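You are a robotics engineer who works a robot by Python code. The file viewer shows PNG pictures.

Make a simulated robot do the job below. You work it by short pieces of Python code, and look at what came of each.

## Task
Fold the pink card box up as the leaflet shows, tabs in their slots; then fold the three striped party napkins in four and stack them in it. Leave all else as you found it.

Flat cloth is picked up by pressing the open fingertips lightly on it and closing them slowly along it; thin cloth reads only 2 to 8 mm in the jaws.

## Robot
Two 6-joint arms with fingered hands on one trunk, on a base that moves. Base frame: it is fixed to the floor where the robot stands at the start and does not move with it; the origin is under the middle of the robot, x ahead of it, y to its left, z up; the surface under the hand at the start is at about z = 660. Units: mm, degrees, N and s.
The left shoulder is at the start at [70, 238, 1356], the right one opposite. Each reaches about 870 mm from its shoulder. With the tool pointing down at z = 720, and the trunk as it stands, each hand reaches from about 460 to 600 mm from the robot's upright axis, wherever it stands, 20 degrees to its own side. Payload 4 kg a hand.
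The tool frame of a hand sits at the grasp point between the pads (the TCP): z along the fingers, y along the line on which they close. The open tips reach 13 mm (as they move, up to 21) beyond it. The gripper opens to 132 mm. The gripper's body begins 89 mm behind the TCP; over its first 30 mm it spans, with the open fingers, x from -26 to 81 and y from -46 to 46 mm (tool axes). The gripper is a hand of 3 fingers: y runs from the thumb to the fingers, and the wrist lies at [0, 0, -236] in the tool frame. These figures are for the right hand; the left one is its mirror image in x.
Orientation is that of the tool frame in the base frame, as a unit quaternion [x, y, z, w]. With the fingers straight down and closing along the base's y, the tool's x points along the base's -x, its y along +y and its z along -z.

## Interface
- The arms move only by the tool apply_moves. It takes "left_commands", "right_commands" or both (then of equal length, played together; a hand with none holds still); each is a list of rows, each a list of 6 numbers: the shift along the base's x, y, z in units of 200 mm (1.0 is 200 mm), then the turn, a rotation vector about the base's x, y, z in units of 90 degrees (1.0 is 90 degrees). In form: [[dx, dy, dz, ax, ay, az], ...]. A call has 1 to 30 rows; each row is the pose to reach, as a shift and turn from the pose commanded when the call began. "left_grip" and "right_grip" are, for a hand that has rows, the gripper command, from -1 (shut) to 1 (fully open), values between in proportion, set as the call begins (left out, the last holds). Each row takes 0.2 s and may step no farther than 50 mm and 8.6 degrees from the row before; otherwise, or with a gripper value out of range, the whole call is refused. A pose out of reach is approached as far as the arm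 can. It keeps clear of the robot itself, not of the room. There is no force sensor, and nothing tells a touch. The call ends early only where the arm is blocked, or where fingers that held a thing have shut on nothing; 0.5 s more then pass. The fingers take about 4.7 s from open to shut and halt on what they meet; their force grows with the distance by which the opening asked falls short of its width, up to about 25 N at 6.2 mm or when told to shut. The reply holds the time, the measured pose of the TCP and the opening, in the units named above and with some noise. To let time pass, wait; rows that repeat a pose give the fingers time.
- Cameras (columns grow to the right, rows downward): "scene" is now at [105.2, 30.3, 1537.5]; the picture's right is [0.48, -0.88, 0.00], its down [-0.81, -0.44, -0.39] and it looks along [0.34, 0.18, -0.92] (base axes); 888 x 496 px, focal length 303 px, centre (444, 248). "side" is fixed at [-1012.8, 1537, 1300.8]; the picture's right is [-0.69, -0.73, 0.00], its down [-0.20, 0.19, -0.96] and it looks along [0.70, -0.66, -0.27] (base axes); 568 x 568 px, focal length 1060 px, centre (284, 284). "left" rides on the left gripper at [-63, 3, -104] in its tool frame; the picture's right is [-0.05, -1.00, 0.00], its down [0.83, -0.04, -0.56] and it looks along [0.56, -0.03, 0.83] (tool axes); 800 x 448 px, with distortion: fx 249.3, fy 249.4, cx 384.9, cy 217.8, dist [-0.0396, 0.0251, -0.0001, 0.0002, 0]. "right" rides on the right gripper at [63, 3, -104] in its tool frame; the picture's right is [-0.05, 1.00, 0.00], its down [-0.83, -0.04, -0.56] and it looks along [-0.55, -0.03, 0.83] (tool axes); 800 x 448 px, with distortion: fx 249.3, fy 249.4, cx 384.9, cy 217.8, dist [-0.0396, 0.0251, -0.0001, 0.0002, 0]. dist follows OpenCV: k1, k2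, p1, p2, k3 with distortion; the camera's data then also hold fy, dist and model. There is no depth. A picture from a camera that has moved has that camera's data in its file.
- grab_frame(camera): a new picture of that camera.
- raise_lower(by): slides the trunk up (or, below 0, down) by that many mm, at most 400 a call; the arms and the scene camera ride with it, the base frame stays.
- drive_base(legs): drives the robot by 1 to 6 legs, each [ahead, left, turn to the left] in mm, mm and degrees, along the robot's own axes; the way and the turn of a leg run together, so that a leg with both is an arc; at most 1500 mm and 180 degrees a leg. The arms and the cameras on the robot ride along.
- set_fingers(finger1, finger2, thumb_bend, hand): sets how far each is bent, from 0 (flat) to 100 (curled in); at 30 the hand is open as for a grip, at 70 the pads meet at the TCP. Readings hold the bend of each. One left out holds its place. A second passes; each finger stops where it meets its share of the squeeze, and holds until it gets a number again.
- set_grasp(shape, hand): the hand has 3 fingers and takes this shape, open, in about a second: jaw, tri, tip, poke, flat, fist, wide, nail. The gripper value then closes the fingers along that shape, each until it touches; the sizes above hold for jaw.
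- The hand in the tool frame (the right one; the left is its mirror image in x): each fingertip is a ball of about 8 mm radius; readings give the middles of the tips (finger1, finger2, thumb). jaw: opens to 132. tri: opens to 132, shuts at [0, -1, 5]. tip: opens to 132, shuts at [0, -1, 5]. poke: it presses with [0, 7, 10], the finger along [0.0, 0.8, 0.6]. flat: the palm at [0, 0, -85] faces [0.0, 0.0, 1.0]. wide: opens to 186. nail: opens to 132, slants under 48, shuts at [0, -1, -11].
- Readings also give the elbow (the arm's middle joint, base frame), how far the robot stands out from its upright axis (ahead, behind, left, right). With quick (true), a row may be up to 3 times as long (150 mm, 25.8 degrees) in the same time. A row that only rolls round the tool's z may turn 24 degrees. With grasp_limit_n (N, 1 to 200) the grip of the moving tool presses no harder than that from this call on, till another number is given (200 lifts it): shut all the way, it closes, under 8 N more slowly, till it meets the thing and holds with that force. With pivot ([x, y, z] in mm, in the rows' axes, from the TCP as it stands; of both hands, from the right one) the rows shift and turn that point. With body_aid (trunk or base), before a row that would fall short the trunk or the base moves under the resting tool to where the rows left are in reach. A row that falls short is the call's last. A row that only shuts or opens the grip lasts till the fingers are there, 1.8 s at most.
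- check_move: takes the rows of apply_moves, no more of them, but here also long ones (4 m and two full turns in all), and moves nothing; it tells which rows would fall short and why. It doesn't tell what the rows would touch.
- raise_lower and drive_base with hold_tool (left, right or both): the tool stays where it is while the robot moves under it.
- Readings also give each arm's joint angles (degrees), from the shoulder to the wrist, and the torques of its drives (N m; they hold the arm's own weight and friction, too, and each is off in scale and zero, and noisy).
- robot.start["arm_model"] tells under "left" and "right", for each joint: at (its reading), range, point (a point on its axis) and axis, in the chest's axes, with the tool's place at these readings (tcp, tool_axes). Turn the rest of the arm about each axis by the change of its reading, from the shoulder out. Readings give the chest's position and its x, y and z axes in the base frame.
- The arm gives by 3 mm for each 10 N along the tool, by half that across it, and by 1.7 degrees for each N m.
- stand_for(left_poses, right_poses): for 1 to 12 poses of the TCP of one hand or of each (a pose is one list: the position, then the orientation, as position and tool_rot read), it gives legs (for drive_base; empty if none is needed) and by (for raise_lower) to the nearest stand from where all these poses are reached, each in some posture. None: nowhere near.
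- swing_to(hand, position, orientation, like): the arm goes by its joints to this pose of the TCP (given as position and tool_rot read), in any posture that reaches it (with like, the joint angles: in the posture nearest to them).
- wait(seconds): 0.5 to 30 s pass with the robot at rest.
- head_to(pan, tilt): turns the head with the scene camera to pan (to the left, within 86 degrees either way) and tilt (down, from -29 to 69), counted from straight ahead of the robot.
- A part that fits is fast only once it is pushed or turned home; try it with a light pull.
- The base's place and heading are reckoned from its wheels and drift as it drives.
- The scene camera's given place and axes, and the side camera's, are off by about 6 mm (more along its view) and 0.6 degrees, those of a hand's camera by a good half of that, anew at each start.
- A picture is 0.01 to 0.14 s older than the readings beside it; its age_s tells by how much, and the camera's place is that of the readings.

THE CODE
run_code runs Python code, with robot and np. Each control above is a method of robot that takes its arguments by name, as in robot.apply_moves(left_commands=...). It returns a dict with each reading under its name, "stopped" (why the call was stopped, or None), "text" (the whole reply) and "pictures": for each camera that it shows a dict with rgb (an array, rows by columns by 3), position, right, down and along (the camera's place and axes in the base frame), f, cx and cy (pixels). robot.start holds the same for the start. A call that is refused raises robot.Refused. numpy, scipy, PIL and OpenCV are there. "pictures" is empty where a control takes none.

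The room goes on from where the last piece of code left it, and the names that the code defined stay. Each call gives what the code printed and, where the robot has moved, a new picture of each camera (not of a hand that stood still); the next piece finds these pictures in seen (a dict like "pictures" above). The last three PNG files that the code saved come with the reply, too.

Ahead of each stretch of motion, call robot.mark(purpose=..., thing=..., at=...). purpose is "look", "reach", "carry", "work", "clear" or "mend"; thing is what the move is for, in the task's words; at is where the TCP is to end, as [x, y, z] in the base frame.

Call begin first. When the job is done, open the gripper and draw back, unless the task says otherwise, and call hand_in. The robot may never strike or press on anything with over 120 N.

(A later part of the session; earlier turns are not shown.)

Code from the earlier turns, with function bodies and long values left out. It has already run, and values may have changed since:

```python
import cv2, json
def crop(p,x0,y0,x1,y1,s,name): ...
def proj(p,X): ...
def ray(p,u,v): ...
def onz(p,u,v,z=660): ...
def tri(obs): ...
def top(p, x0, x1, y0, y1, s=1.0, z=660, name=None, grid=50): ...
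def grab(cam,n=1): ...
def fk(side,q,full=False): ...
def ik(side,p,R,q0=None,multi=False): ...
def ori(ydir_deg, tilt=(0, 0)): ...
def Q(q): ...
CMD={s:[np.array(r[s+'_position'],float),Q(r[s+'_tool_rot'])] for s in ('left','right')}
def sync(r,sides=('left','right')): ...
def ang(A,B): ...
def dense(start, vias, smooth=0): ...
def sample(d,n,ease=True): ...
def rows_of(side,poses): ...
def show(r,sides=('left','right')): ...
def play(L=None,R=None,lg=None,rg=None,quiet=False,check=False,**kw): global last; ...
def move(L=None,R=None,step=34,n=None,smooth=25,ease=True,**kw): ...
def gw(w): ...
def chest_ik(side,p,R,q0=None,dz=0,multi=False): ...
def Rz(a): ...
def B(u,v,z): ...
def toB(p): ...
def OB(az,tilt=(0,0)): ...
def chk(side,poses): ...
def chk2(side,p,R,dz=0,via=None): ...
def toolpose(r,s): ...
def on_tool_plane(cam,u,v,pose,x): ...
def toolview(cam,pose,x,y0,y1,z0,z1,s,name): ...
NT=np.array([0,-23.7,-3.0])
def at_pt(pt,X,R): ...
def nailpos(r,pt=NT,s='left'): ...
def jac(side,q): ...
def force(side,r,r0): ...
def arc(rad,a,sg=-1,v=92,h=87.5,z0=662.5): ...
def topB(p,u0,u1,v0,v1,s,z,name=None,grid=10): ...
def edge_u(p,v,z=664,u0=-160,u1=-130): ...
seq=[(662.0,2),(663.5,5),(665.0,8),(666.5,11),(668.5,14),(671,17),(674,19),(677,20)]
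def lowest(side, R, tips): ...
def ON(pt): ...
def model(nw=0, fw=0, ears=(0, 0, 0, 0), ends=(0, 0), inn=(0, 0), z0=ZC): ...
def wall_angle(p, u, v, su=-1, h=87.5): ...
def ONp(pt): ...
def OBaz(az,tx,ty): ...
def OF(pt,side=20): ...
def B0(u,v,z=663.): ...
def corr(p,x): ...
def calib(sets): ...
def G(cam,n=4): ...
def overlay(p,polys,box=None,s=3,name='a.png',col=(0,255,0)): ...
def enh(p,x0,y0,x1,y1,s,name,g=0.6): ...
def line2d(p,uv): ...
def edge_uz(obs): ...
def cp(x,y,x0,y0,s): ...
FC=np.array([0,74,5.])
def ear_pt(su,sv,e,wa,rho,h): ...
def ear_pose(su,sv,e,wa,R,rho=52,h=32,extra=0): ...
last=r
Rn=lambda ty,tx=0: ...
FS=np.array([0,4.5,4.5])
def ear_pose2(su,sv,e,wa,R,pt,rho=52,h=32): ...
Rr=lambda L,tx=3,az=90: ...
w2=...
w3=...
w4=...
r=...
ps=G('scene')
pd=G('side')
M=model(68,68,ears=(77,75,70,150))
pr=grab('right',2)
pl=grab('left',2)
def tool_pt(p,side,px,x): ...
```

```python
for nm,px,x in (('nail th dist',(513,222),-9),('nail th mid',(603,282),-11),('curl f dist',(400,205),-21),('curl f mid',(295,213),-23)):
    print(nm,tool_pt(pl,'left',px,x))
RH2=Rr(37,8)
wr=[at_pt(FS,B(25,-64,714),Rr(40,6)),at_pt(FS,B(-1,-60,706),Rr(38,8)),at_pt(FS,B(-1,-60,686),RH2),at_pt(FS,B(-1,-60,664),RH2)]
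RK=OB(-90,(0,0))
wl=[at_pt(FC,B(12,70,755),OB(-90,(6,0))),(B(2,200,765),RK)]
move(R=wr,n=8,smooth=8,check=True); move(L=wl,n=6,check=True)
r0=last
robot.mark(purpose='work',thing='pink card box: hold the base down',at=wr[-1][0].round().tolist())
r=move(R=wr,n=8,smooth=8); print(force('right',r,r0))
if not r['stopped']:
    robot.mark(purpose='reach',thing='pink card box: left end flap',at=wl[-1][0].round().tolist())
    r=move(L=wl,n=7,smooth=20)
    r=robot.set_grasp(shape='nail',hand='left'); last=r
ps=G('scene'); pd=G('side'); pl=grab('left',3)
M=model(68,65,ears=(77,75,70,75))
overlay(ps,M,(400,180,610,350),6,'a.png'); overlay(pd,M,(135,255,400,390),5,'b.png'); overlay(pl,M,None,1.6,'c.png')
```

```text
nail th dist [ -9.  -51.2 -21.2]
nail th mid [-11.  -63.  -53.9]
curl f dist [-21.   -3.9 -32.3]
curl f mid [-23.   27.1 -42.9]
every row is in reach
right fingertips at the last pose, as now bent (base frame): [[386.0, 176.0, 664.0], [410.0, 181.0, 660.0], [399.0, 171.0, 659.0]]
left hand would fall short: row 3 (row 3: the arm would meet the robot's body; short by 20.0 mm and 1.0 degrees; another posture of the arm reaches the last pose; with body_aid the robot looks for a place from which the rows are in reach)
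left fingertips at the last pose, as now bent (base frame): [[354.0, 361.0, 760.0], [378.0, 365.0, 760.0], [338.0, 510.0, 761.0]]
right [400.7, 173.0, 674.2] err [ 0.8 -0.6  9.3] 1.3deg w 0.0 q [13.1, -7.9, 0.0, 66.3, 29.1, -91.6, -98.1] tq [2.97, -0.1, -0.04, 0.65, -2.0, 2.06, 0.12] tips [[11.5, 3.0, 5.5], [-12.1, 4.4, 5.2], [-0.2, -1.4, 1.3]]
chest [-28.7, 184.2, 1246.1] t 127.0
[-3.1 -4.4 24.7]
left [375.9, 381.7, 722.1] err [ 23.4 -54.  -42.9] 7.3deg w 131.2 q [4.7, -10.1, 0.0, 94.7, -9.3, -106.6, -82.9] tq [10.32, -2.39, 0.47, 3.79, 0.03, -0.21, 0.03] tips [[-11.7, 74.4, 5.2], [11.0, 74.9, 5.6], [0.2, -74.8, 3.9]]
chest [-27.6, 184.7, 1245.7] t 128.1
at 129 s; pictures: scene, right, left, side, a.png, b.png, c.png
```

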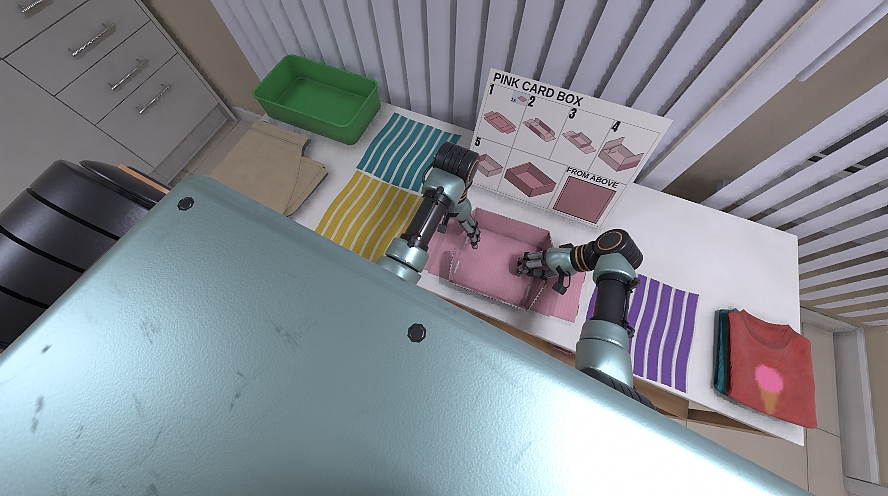

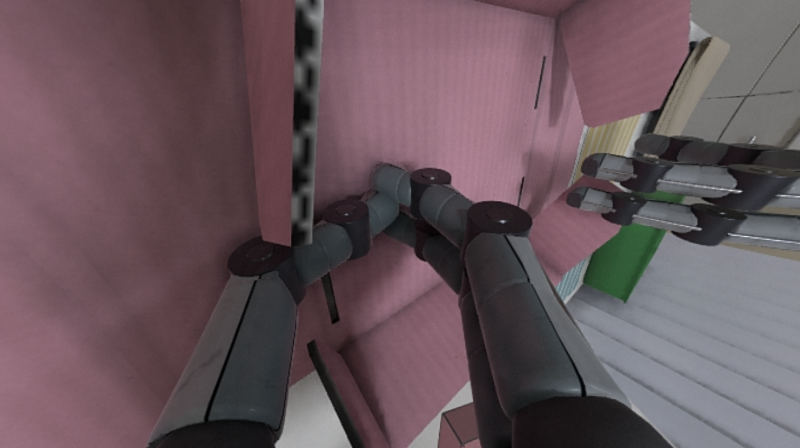

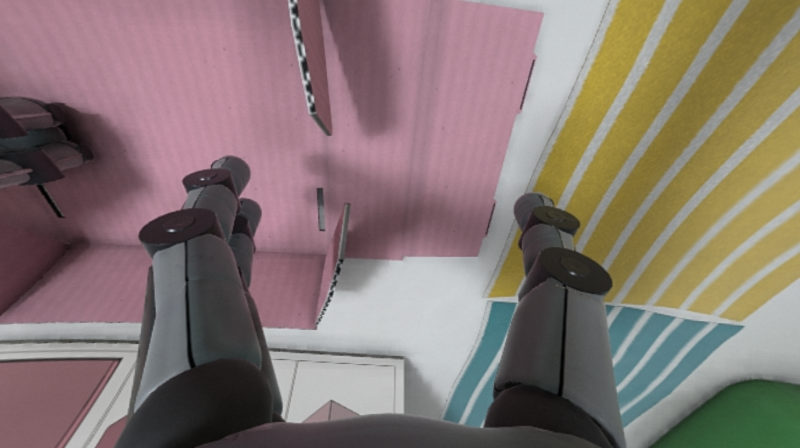

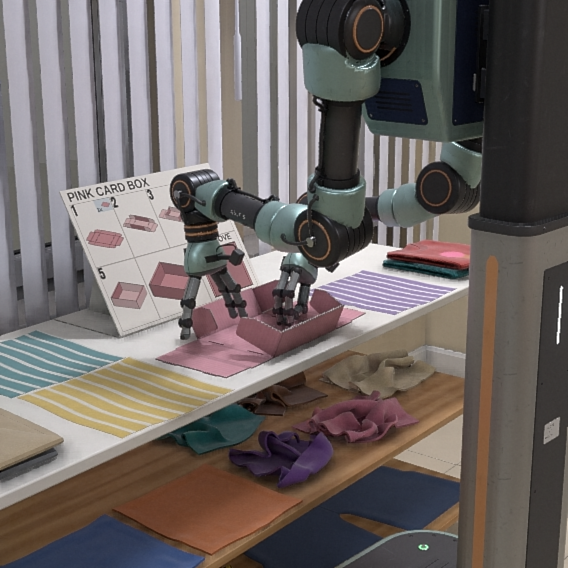

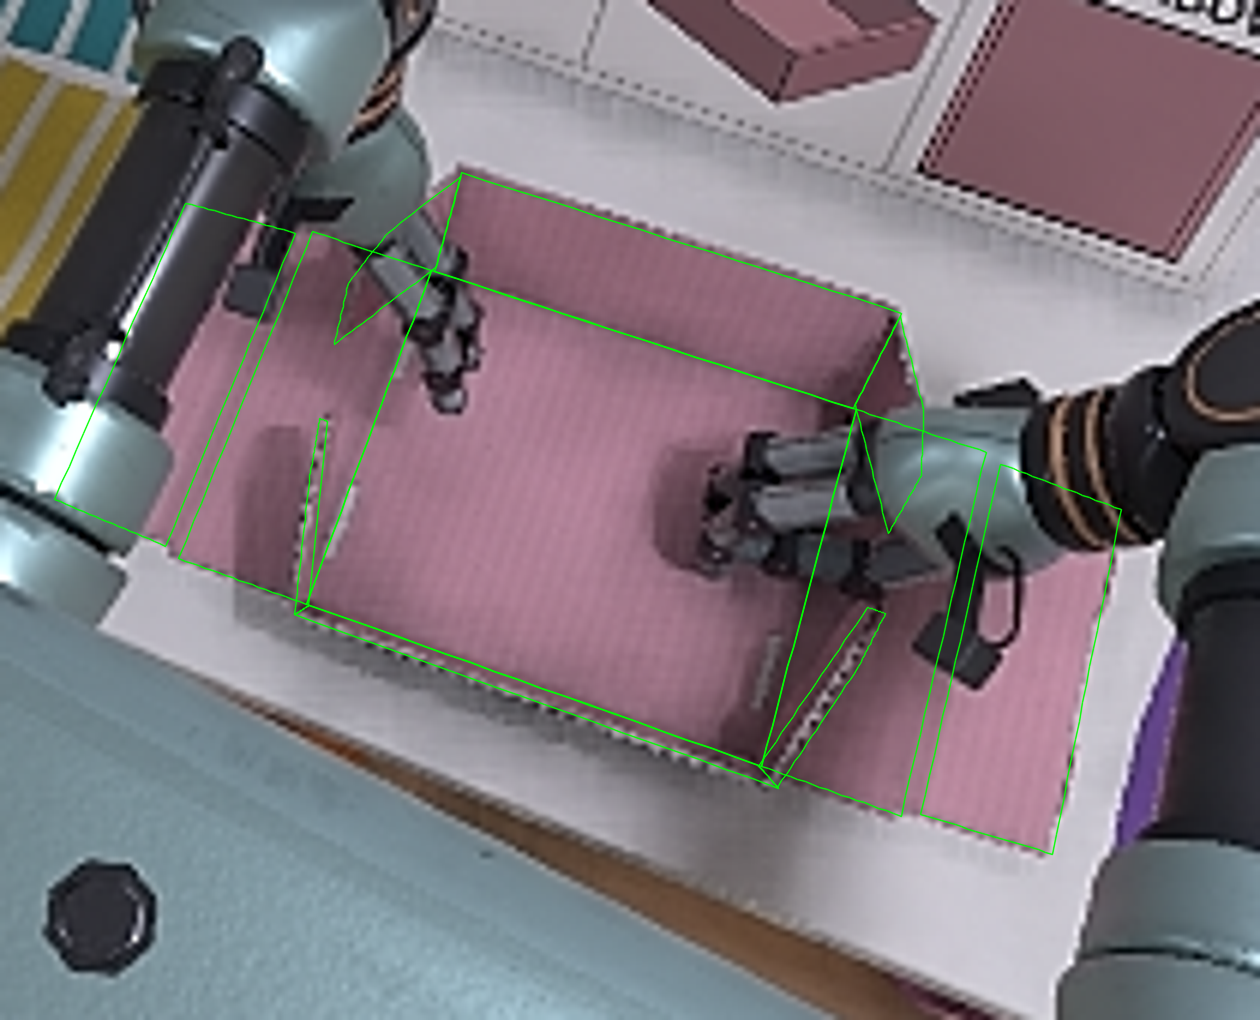

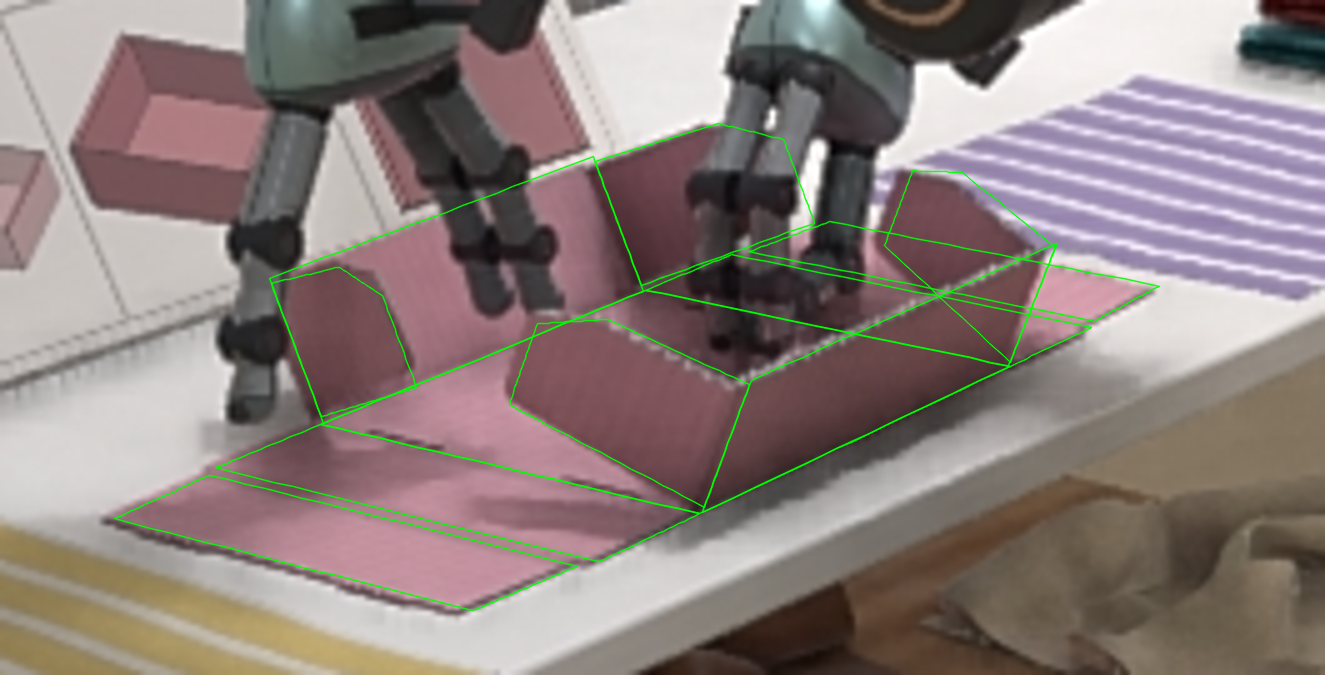

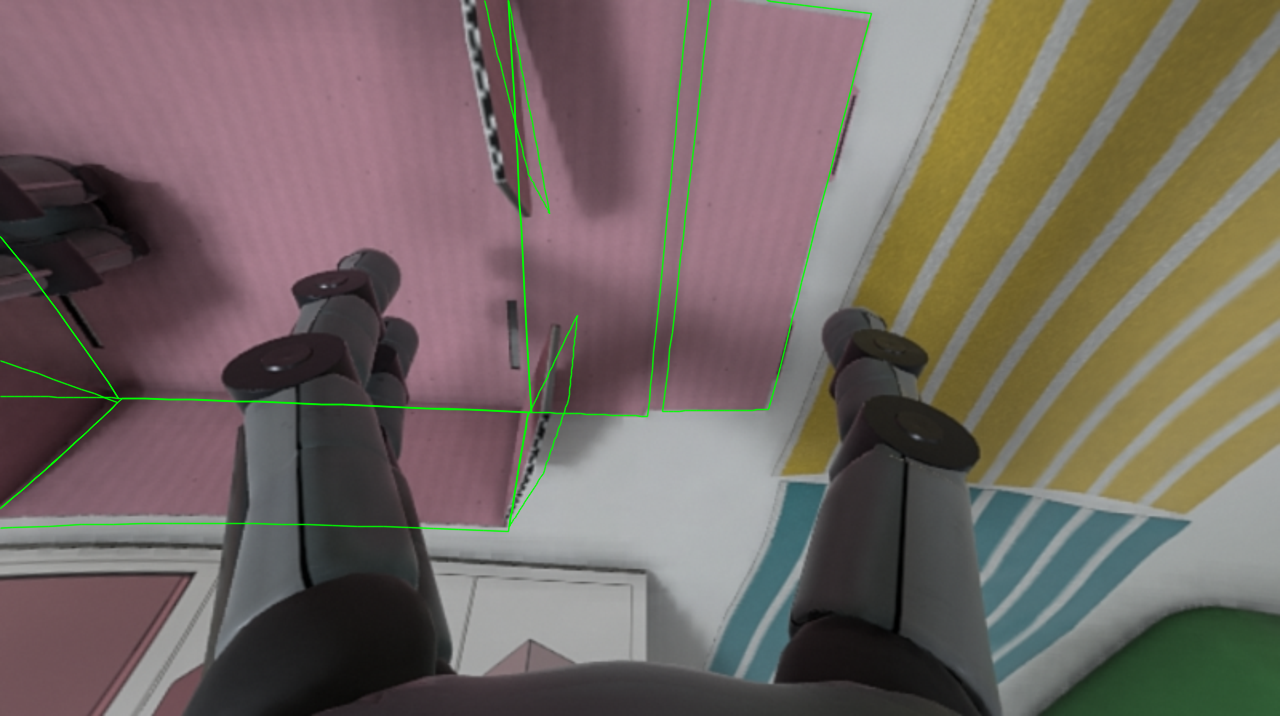

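```python
def go(L=None,R=None,step=34,n=None,smooth=25,ease=True,dry=False,**kw):
    dl=dense(CMD['left'],L,smooth) if L is not None else None
    dr=dense(CMD['right'],R,smooth) if R is not None else None
    need=max([int(np.ceil((len(d)-1)/step)) for d in (dl,dr) if d is not None]+[1]); n=max(n or 0,need)
    SL=sample(dl,n,ease) if dl else None; SR=sample(dr,n,ease) if dr else None
    a={}
    if SL: a['left_commands']=rows_of('left',SL)
    if SR: a['right_commands']=rows_of('right',SR)
    t=robot.check_move(**a)['text']
    if 'short' in t: raise RuntimeError('not moved: '+t.split('\n')[0])
    if dry: print('in reach,',n,'rows'); return
    r=play(SL,SR,**kw)
    if r['stopped']: raise RuntimeError('stopped')
    return r
sync(last,['left']); print(toB(CMD['left'][0]+CMD['left'][1]@FC))
OL=lambda pb,tx=0: OB(-90,(tx,pb))
wl=[at_pt(FC,B(8,78,756),OL(8,7)),(B(2,205,765),OL(3,2)),(B(0,209,735),OL(0)),(B(0,209,700),OL(0))]
robot.mark(purpose='reach',thing='pink card box: left end flap',at=wl[-1][0].round().tolist())
r=go(L=wl,n=14,smooth=20,lg=gw(40))
print(r['left_bend'],r['left_width'])
```

```text
[ 13.98221635  68.68694322 716.91485529]
left [348.6, 444.7, 700.2] err [-0.3  0.6  0.2] 0.4deg w 40.2 q [-5.0, 0.9, 0.0, 102.6, 1.3, -97.7, -81.7] tq [6.57, 0.06, 0.53, 4.28, 0.01, 0.0, -0.05] tips [[-12.0, 27.7, -11.2], [11.3, 27.8, -10.3], [0.7, -28.6, -12.0]]
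chest [-27.7, 185.1, 1245.7] t 132.1
[62.0, 62.0, 45.0] 40.2
at 132 s; pictures: scene, left, side
```

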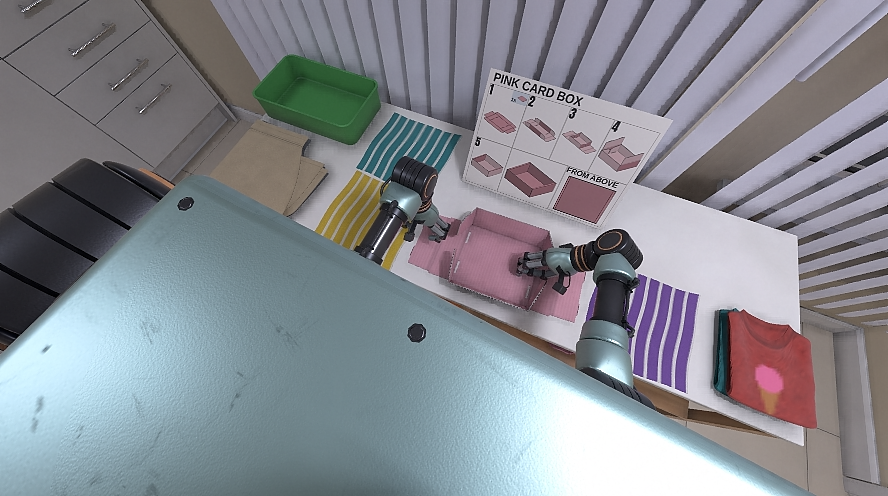

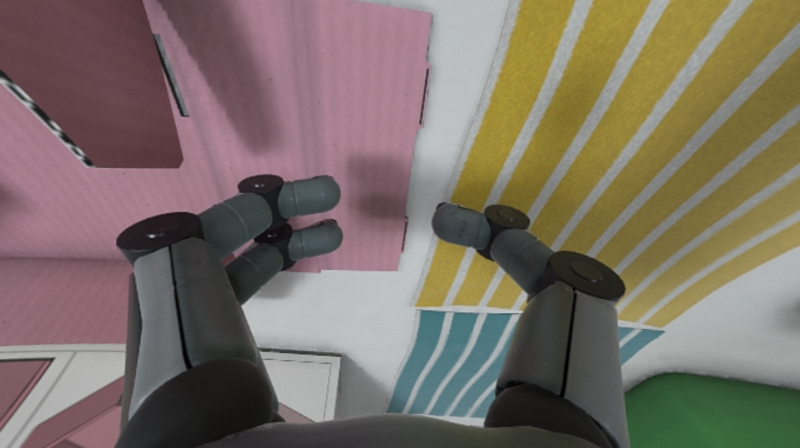

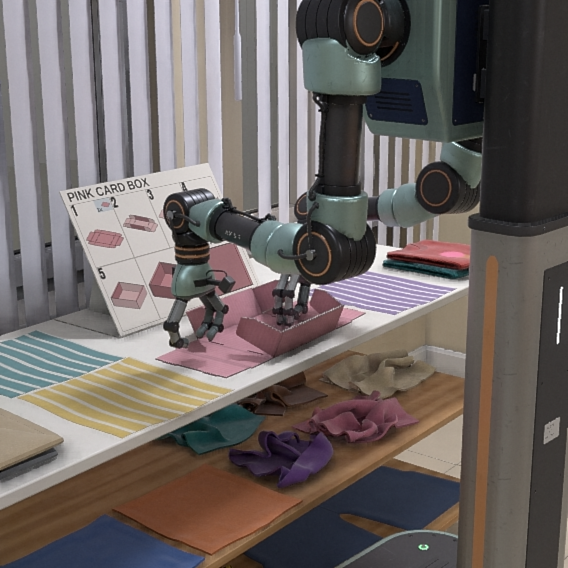

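```python
r=robot.set_fingers(finger1=100,finger2=100,hand='left'); last=r; print(r['left_fingertips'])
pl=grab('left',3)
def edge_v(p,u,z=663,v0=210,v1=240):
    vs=np.arange(v0,v1,0.1); X=np.array([B(u,v,z) for v in vs]); uv=proj(p,X).astype(np.float32)
    c=cv2.remap(p['rgb'].astype(np.float32),uv[None,:,0],uv[None,:,1],cv2.INTER_LINEAR)[0]
    s=(c[:,0]-c[:,1])/(c.sum(1)+1); g=np.abs(np.gradient(cv2.GaussianBlur(s[None],(0,0),6)[0])); return round(vs[g.argmax()],1)
print([edge_v(pl,u) for u in (-75,-45,-20,-10,0,10)])
t=at_pt(NT,B(0,230,659.7),OL(0))
robot.mark(purpose='reach',thing='pink card box: left end flap',at=t[0].round().tolist())
r0=last
r=go(L=[at_pt(NT,B(0,231,668),OL(0)),t],n=6,smooth=0); print(nailpos(r))
pl=grab('left',3); crop(pl,380,150,620,300,5,'a.png')
print([edge_v(pl,u) for u in (-45,-25,-18)])
```

```text
[[-12.7, -6.6, -29.9], [11.8, -6.9, -30.0], [-0.4, -28.2, -10.7]]
[np.float64(225.9), np.float64(227.9), np.float64(225.0), np.float64(224.7), np.float64(224.5), np.float64(224.4)]
left [349.3, 442.9, 657.8] err [-0.1  1.4  1.1] 0.3deg w 19.2 q [-4.7, 0.4, 0.0, 94.6, 0.6, -90.0, -81.9] tq [6.06, -0.42, 0.54, 3.86, 0.08, 0.09, -0.02] tips [[-12.7, -22.3, -44.0], [11.7, -20.8, -44.5], [0.1, -29.0, -12.1]]
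chest [-28.0, 185.0, 1245.8] t 134.9
[1.000e-01 2.314e+02 6.607e+02]
[np.float64(228.4), np.float64(225.1), np.float64(225.0)]
at 135 s; pictures: scene, left, side, a.png
```

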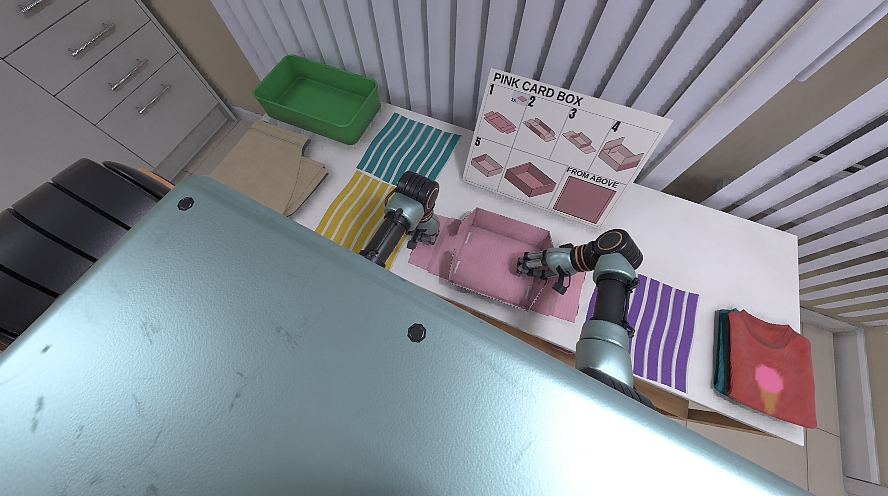

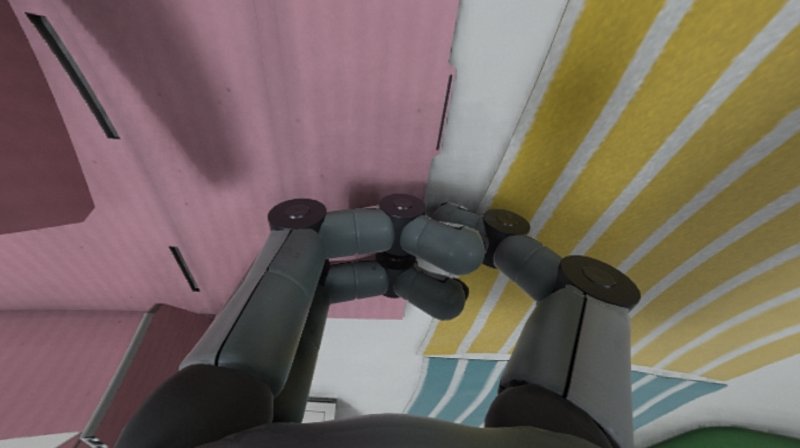

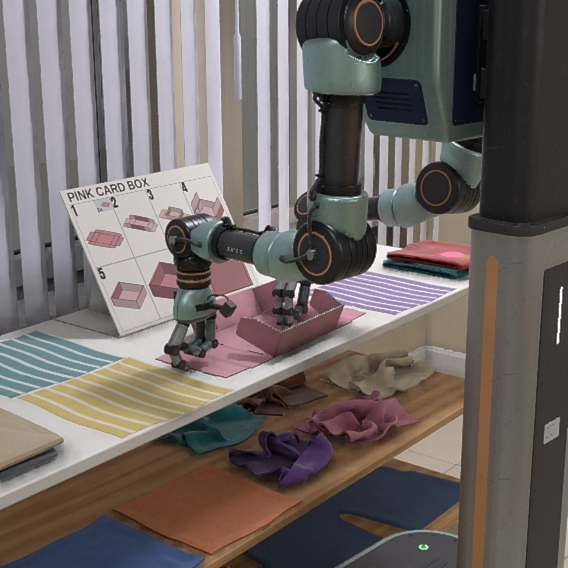

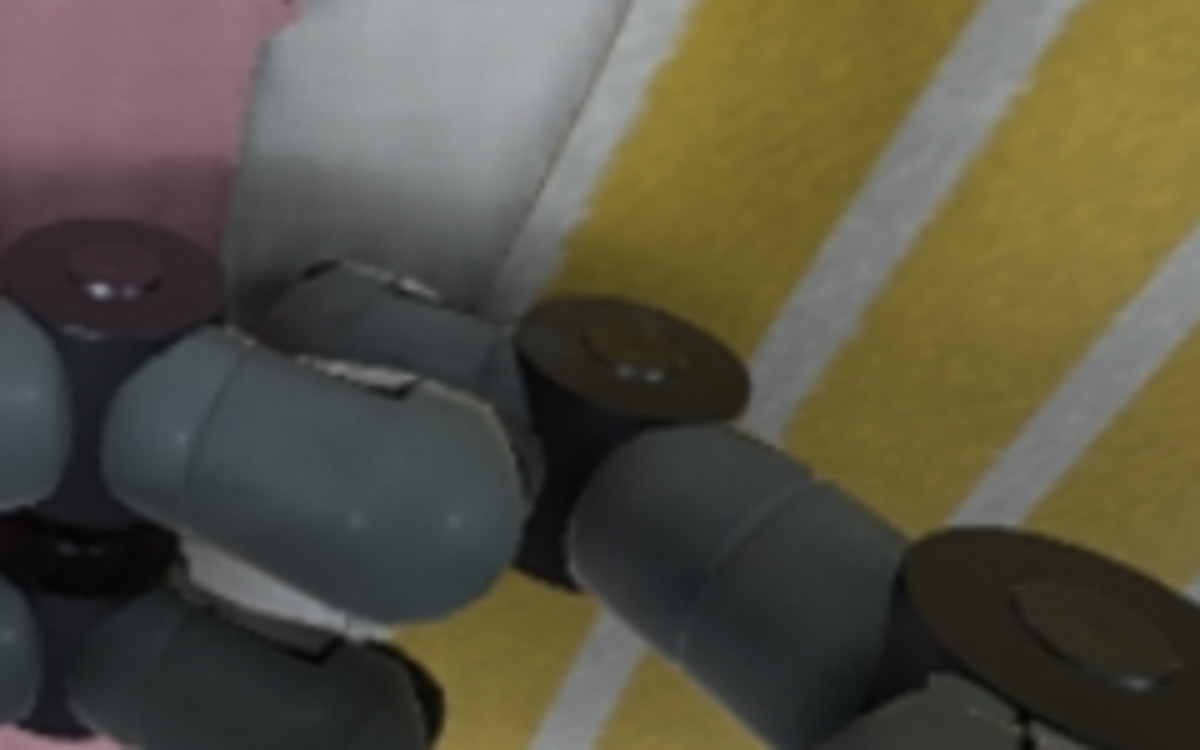

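```python
rows=[at_pt(NT,B(0,v,659.8),OL(0)) for v in (227,224,221.5,219.5,219)]
rows+=[at_pt(NT,B(0,219-0.07*(z-660),z),OL(pt)) for z,pt in seq]
robot.mark(purpose='work',thing='pink card box: lift the left end flap',at=rows[-1][0].round().tolist())
r=play(L=rows); print(nailpos(r))
pl=grab('left',3); pd=G('side'); crop(pl,300,100,620,320,4,'a.png'); crop(pd,135,300,260,390,9,'b.png')
```

```text
left [351.3, 431.5, 682.5] err [-0.3  1.6  0.2] 0.1deg w 21.3 q [-6.7, 12.9, 0.0, 97.1, 32.6, -87.0, -80.9] tq [7.07, 1.94, 0.52, 4.02, 0.77, -0.04, -0.06] tips [[-12.7, -22.3, -44.0], [11.7, -20.8, -44.5], [0.1, -31.6, -11.5]]
chest [-27.9, 185.7, 1245.7] t 137.9
[  0.  219.4 677.2]
at 138 s; pictures: scene, left, side, a.png, b.png
```

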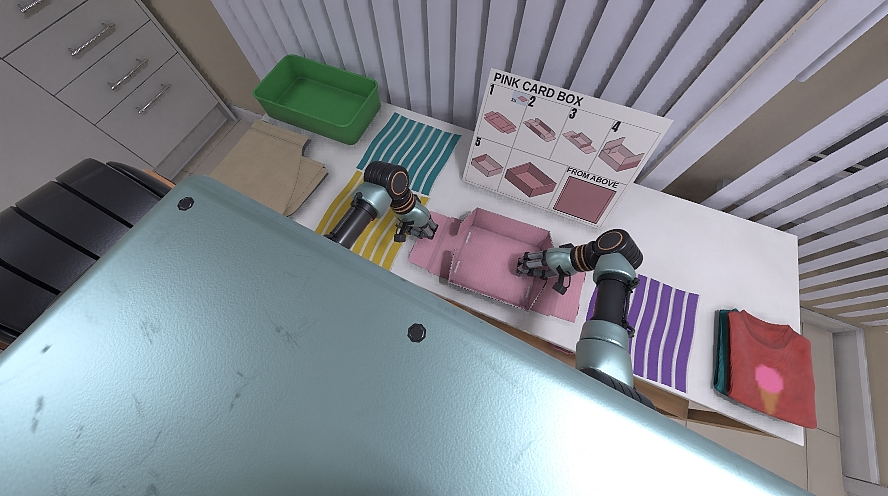

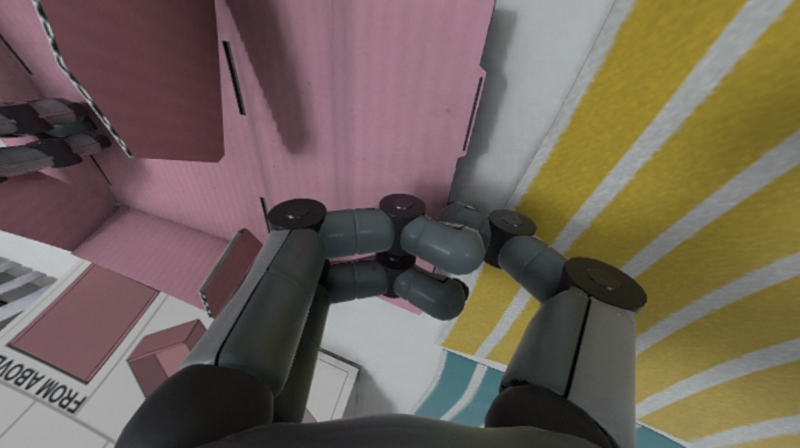

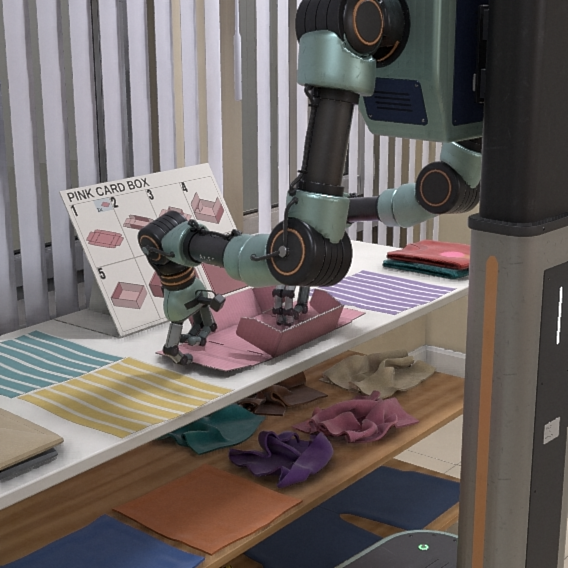

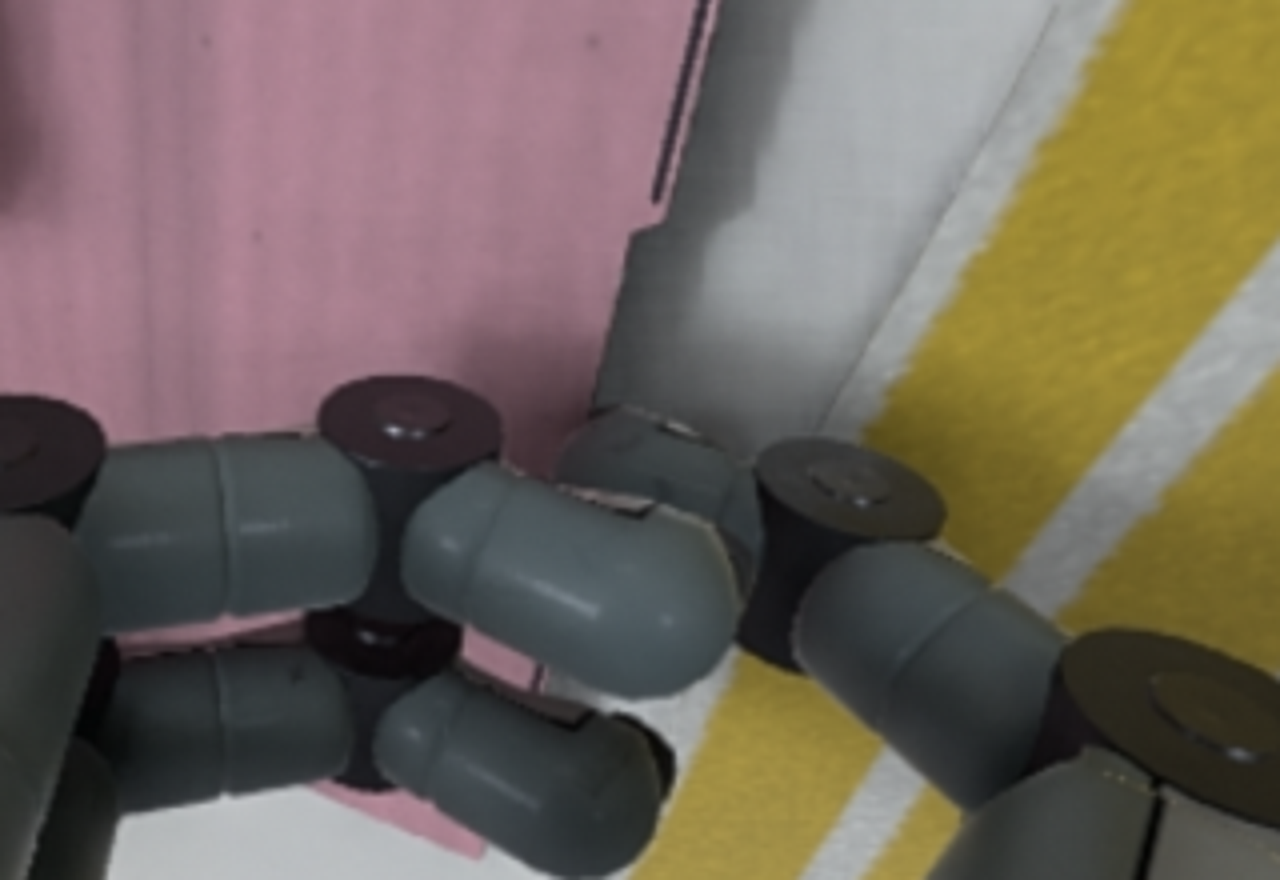

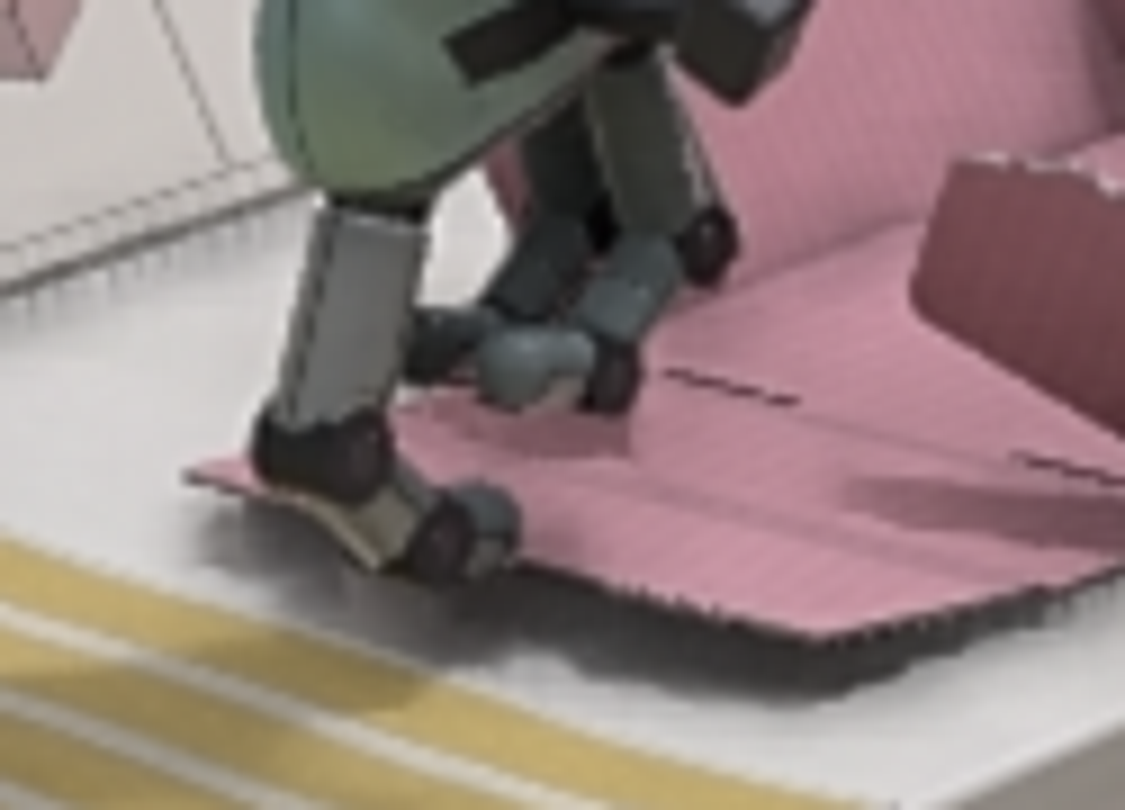

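```python
def earc(rad,a,sv=1,u=0): return B(u,sv*(102.5+rad*np.cos(np.radians(a))),662.5+rad*np.sin(np.radians(a)))
path=[at_pt(NT,earc(rad,a),OL(pt)) for rad,a,pt in [(116,14,24),(115.5,22,27),(115,30,30),(114.5,40,32),(114,50,34),(113,60,35),(112,70,36),(110.5,80,36),(109,90,36)]]
robot.mark(purpose='work',thing='pink card box: left end wall up',at=path[-1][0].round().tolist())
r=go(L=path,n=16,smooth=3); print(nailpos(r))
ps=G('scene'); pd=G('side'); pr=grab('right',2)
M=model(68,65,ears=(88,75,88,75),ends=(75,0),inn=(35,0))
overlay(ps,M,(400,180,610,350),6,'a.png'); overlay(pd,M,(135,255,400,390),5,'b.png'); overlay(pr,M,(400,0,800,330),3,'c.png')
```

```text
left [373.0, 319.0, 783.6] err [0.2 0.1 0.6] 0.2deg w 20.0 q [-4.7, 3.2, 0.0, 109.2, 38.9, -96.4, -74.1] tq [6.76, 0.49, 0.44, 4.3, 0.34, -0.01, -0.01] tips [[-12.7, -22.3, -44.0], [11.7, -20.8, -44.5], [0.1, -29.1, -10.3]]
chest [-27.6, 184.9, 1245.7] t 141.4
[2.000e-01 1.025e+02 7.721e+02]
at 141 s; pictures: scene, left, side, a.png, b.png, c.png
```

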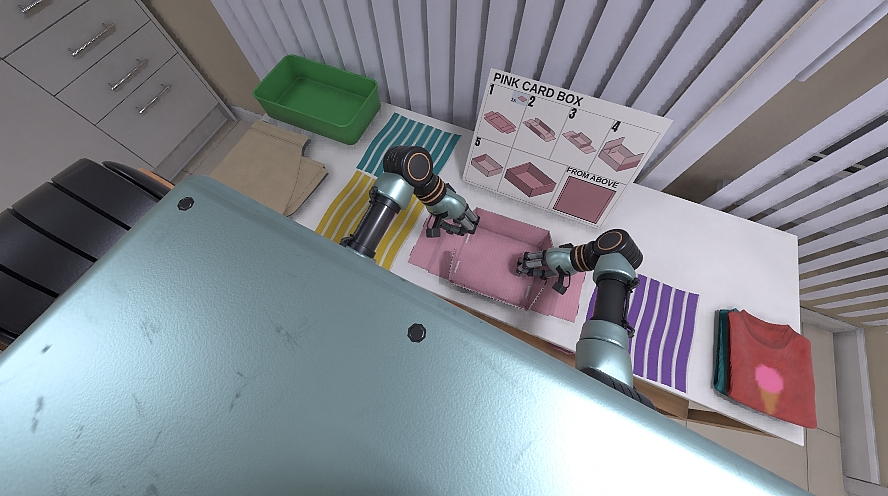

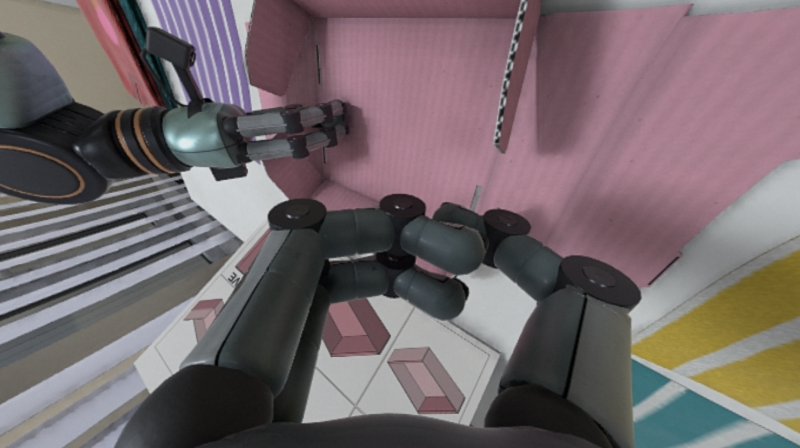

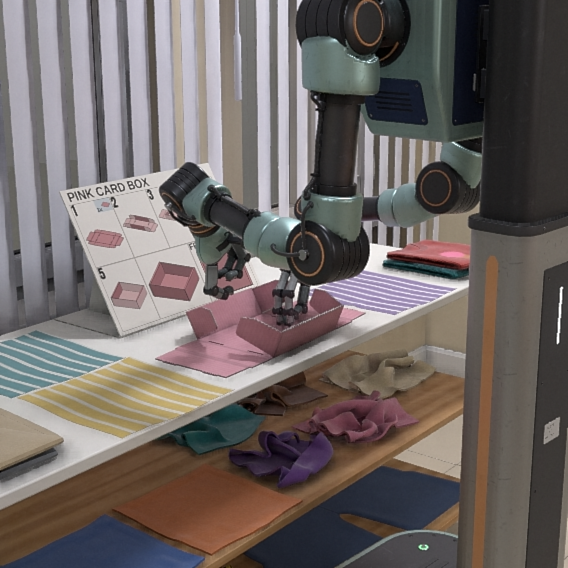

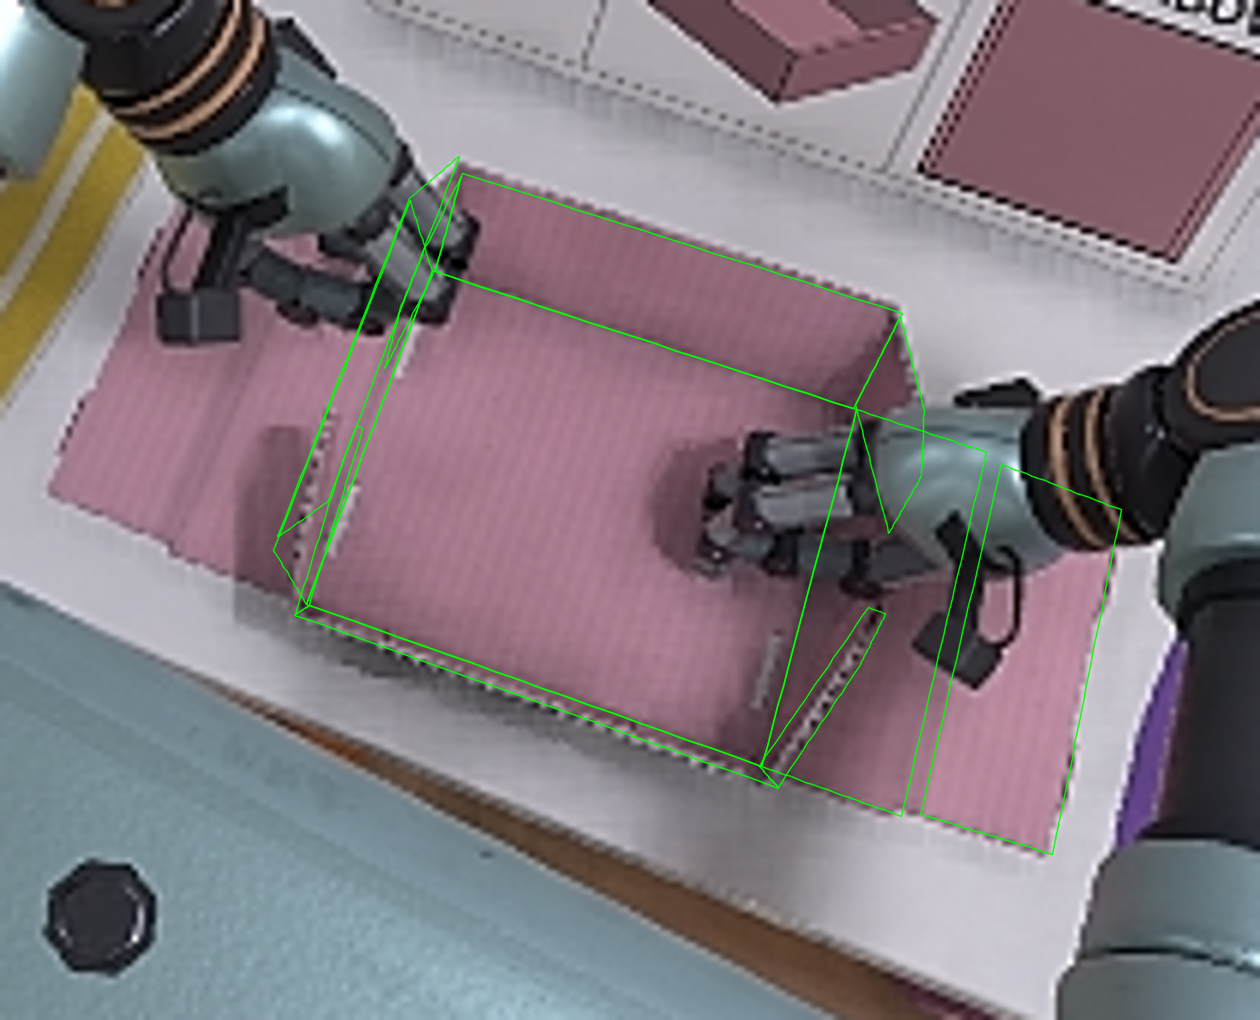

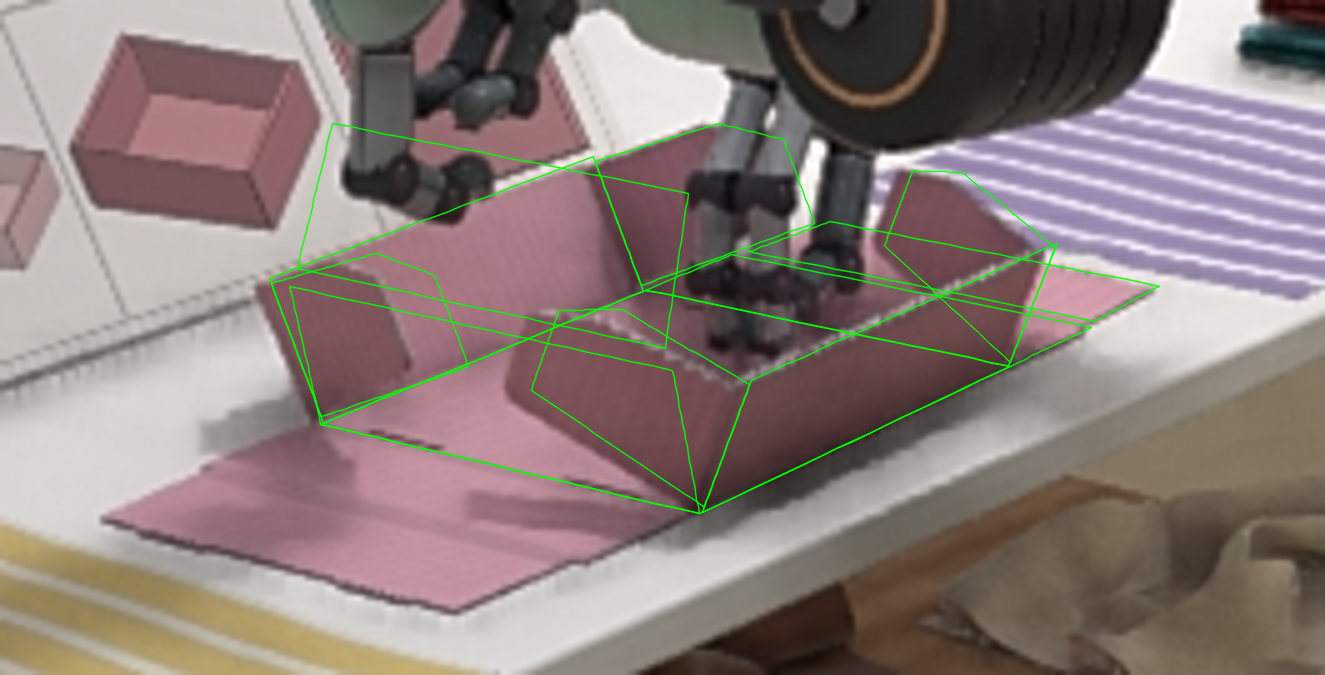

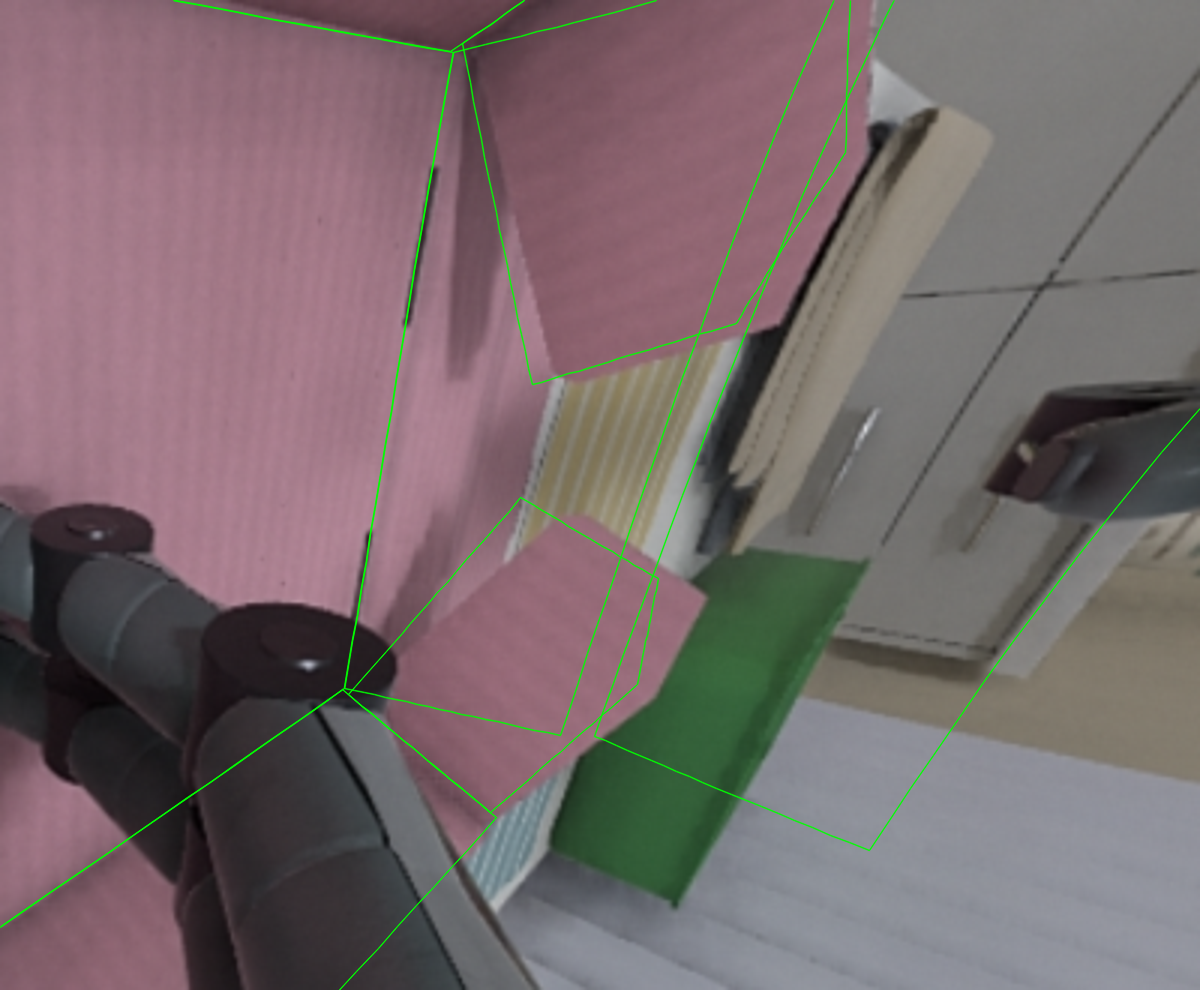

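```python
print(toB(pl['position']).round(1))
M=[m for m in model(68,65,ears=(77,75,70,75),ends=(5,0),inn=(5,0))]
overlay(pl,[M[0],M[7],M[8]],(150,0,620,330),2.7,'a.png')
pl2=grab('left',3); M=model(68,65,ears=(77,75,70,75)); overlay(pl2,[M[0],M[7],M[8]],(400,0,800,330),3,'b.png')
for p_,z in ((45,678),(55,684),(65,690),(72,695),(65,720),(60,750)):
    v=102.5+np.sqrt(116**2-(z-662.5)**2); P,R=at_pt(NT,B(0,v,z),OL(p_)); print(p_,z,chk2('left',P,R,via=(P+[0,0,60],OL(p_-10))))
print([ (j['range']) for j in robot.start['arm_model']['left']['joints']] if 'joints' in robot.start['arm_model']['left'] else robot.start['arm_model']['left'].keys())
```

```text
[-62.8 228.6 780.3]
45 678 0 [ -6.  24.   0.  84.  71. -78. -95.] OK
55 684 0 [  -5.   26.    0.   76.   84.  -79. -104.] OK
65 690 0 [  -2.   26.    0.   66.   94.  -83. -112.] OK
72 695 0 [   1.   26.    0.   58.  100.  -88. -118.] OK
65 720 0 [  -5.   27.    0.   76.   95.  -82. -106.] OK
60 750 0 [ -8.  27.   0.  89.  88. -79. -94.] OK
dict_keys(['at', 'range', 'point', 'axis', 'slides', 'tcp', 'tool_axes'])
at 141 s; pictures: scene, side, a.png, b.png
```

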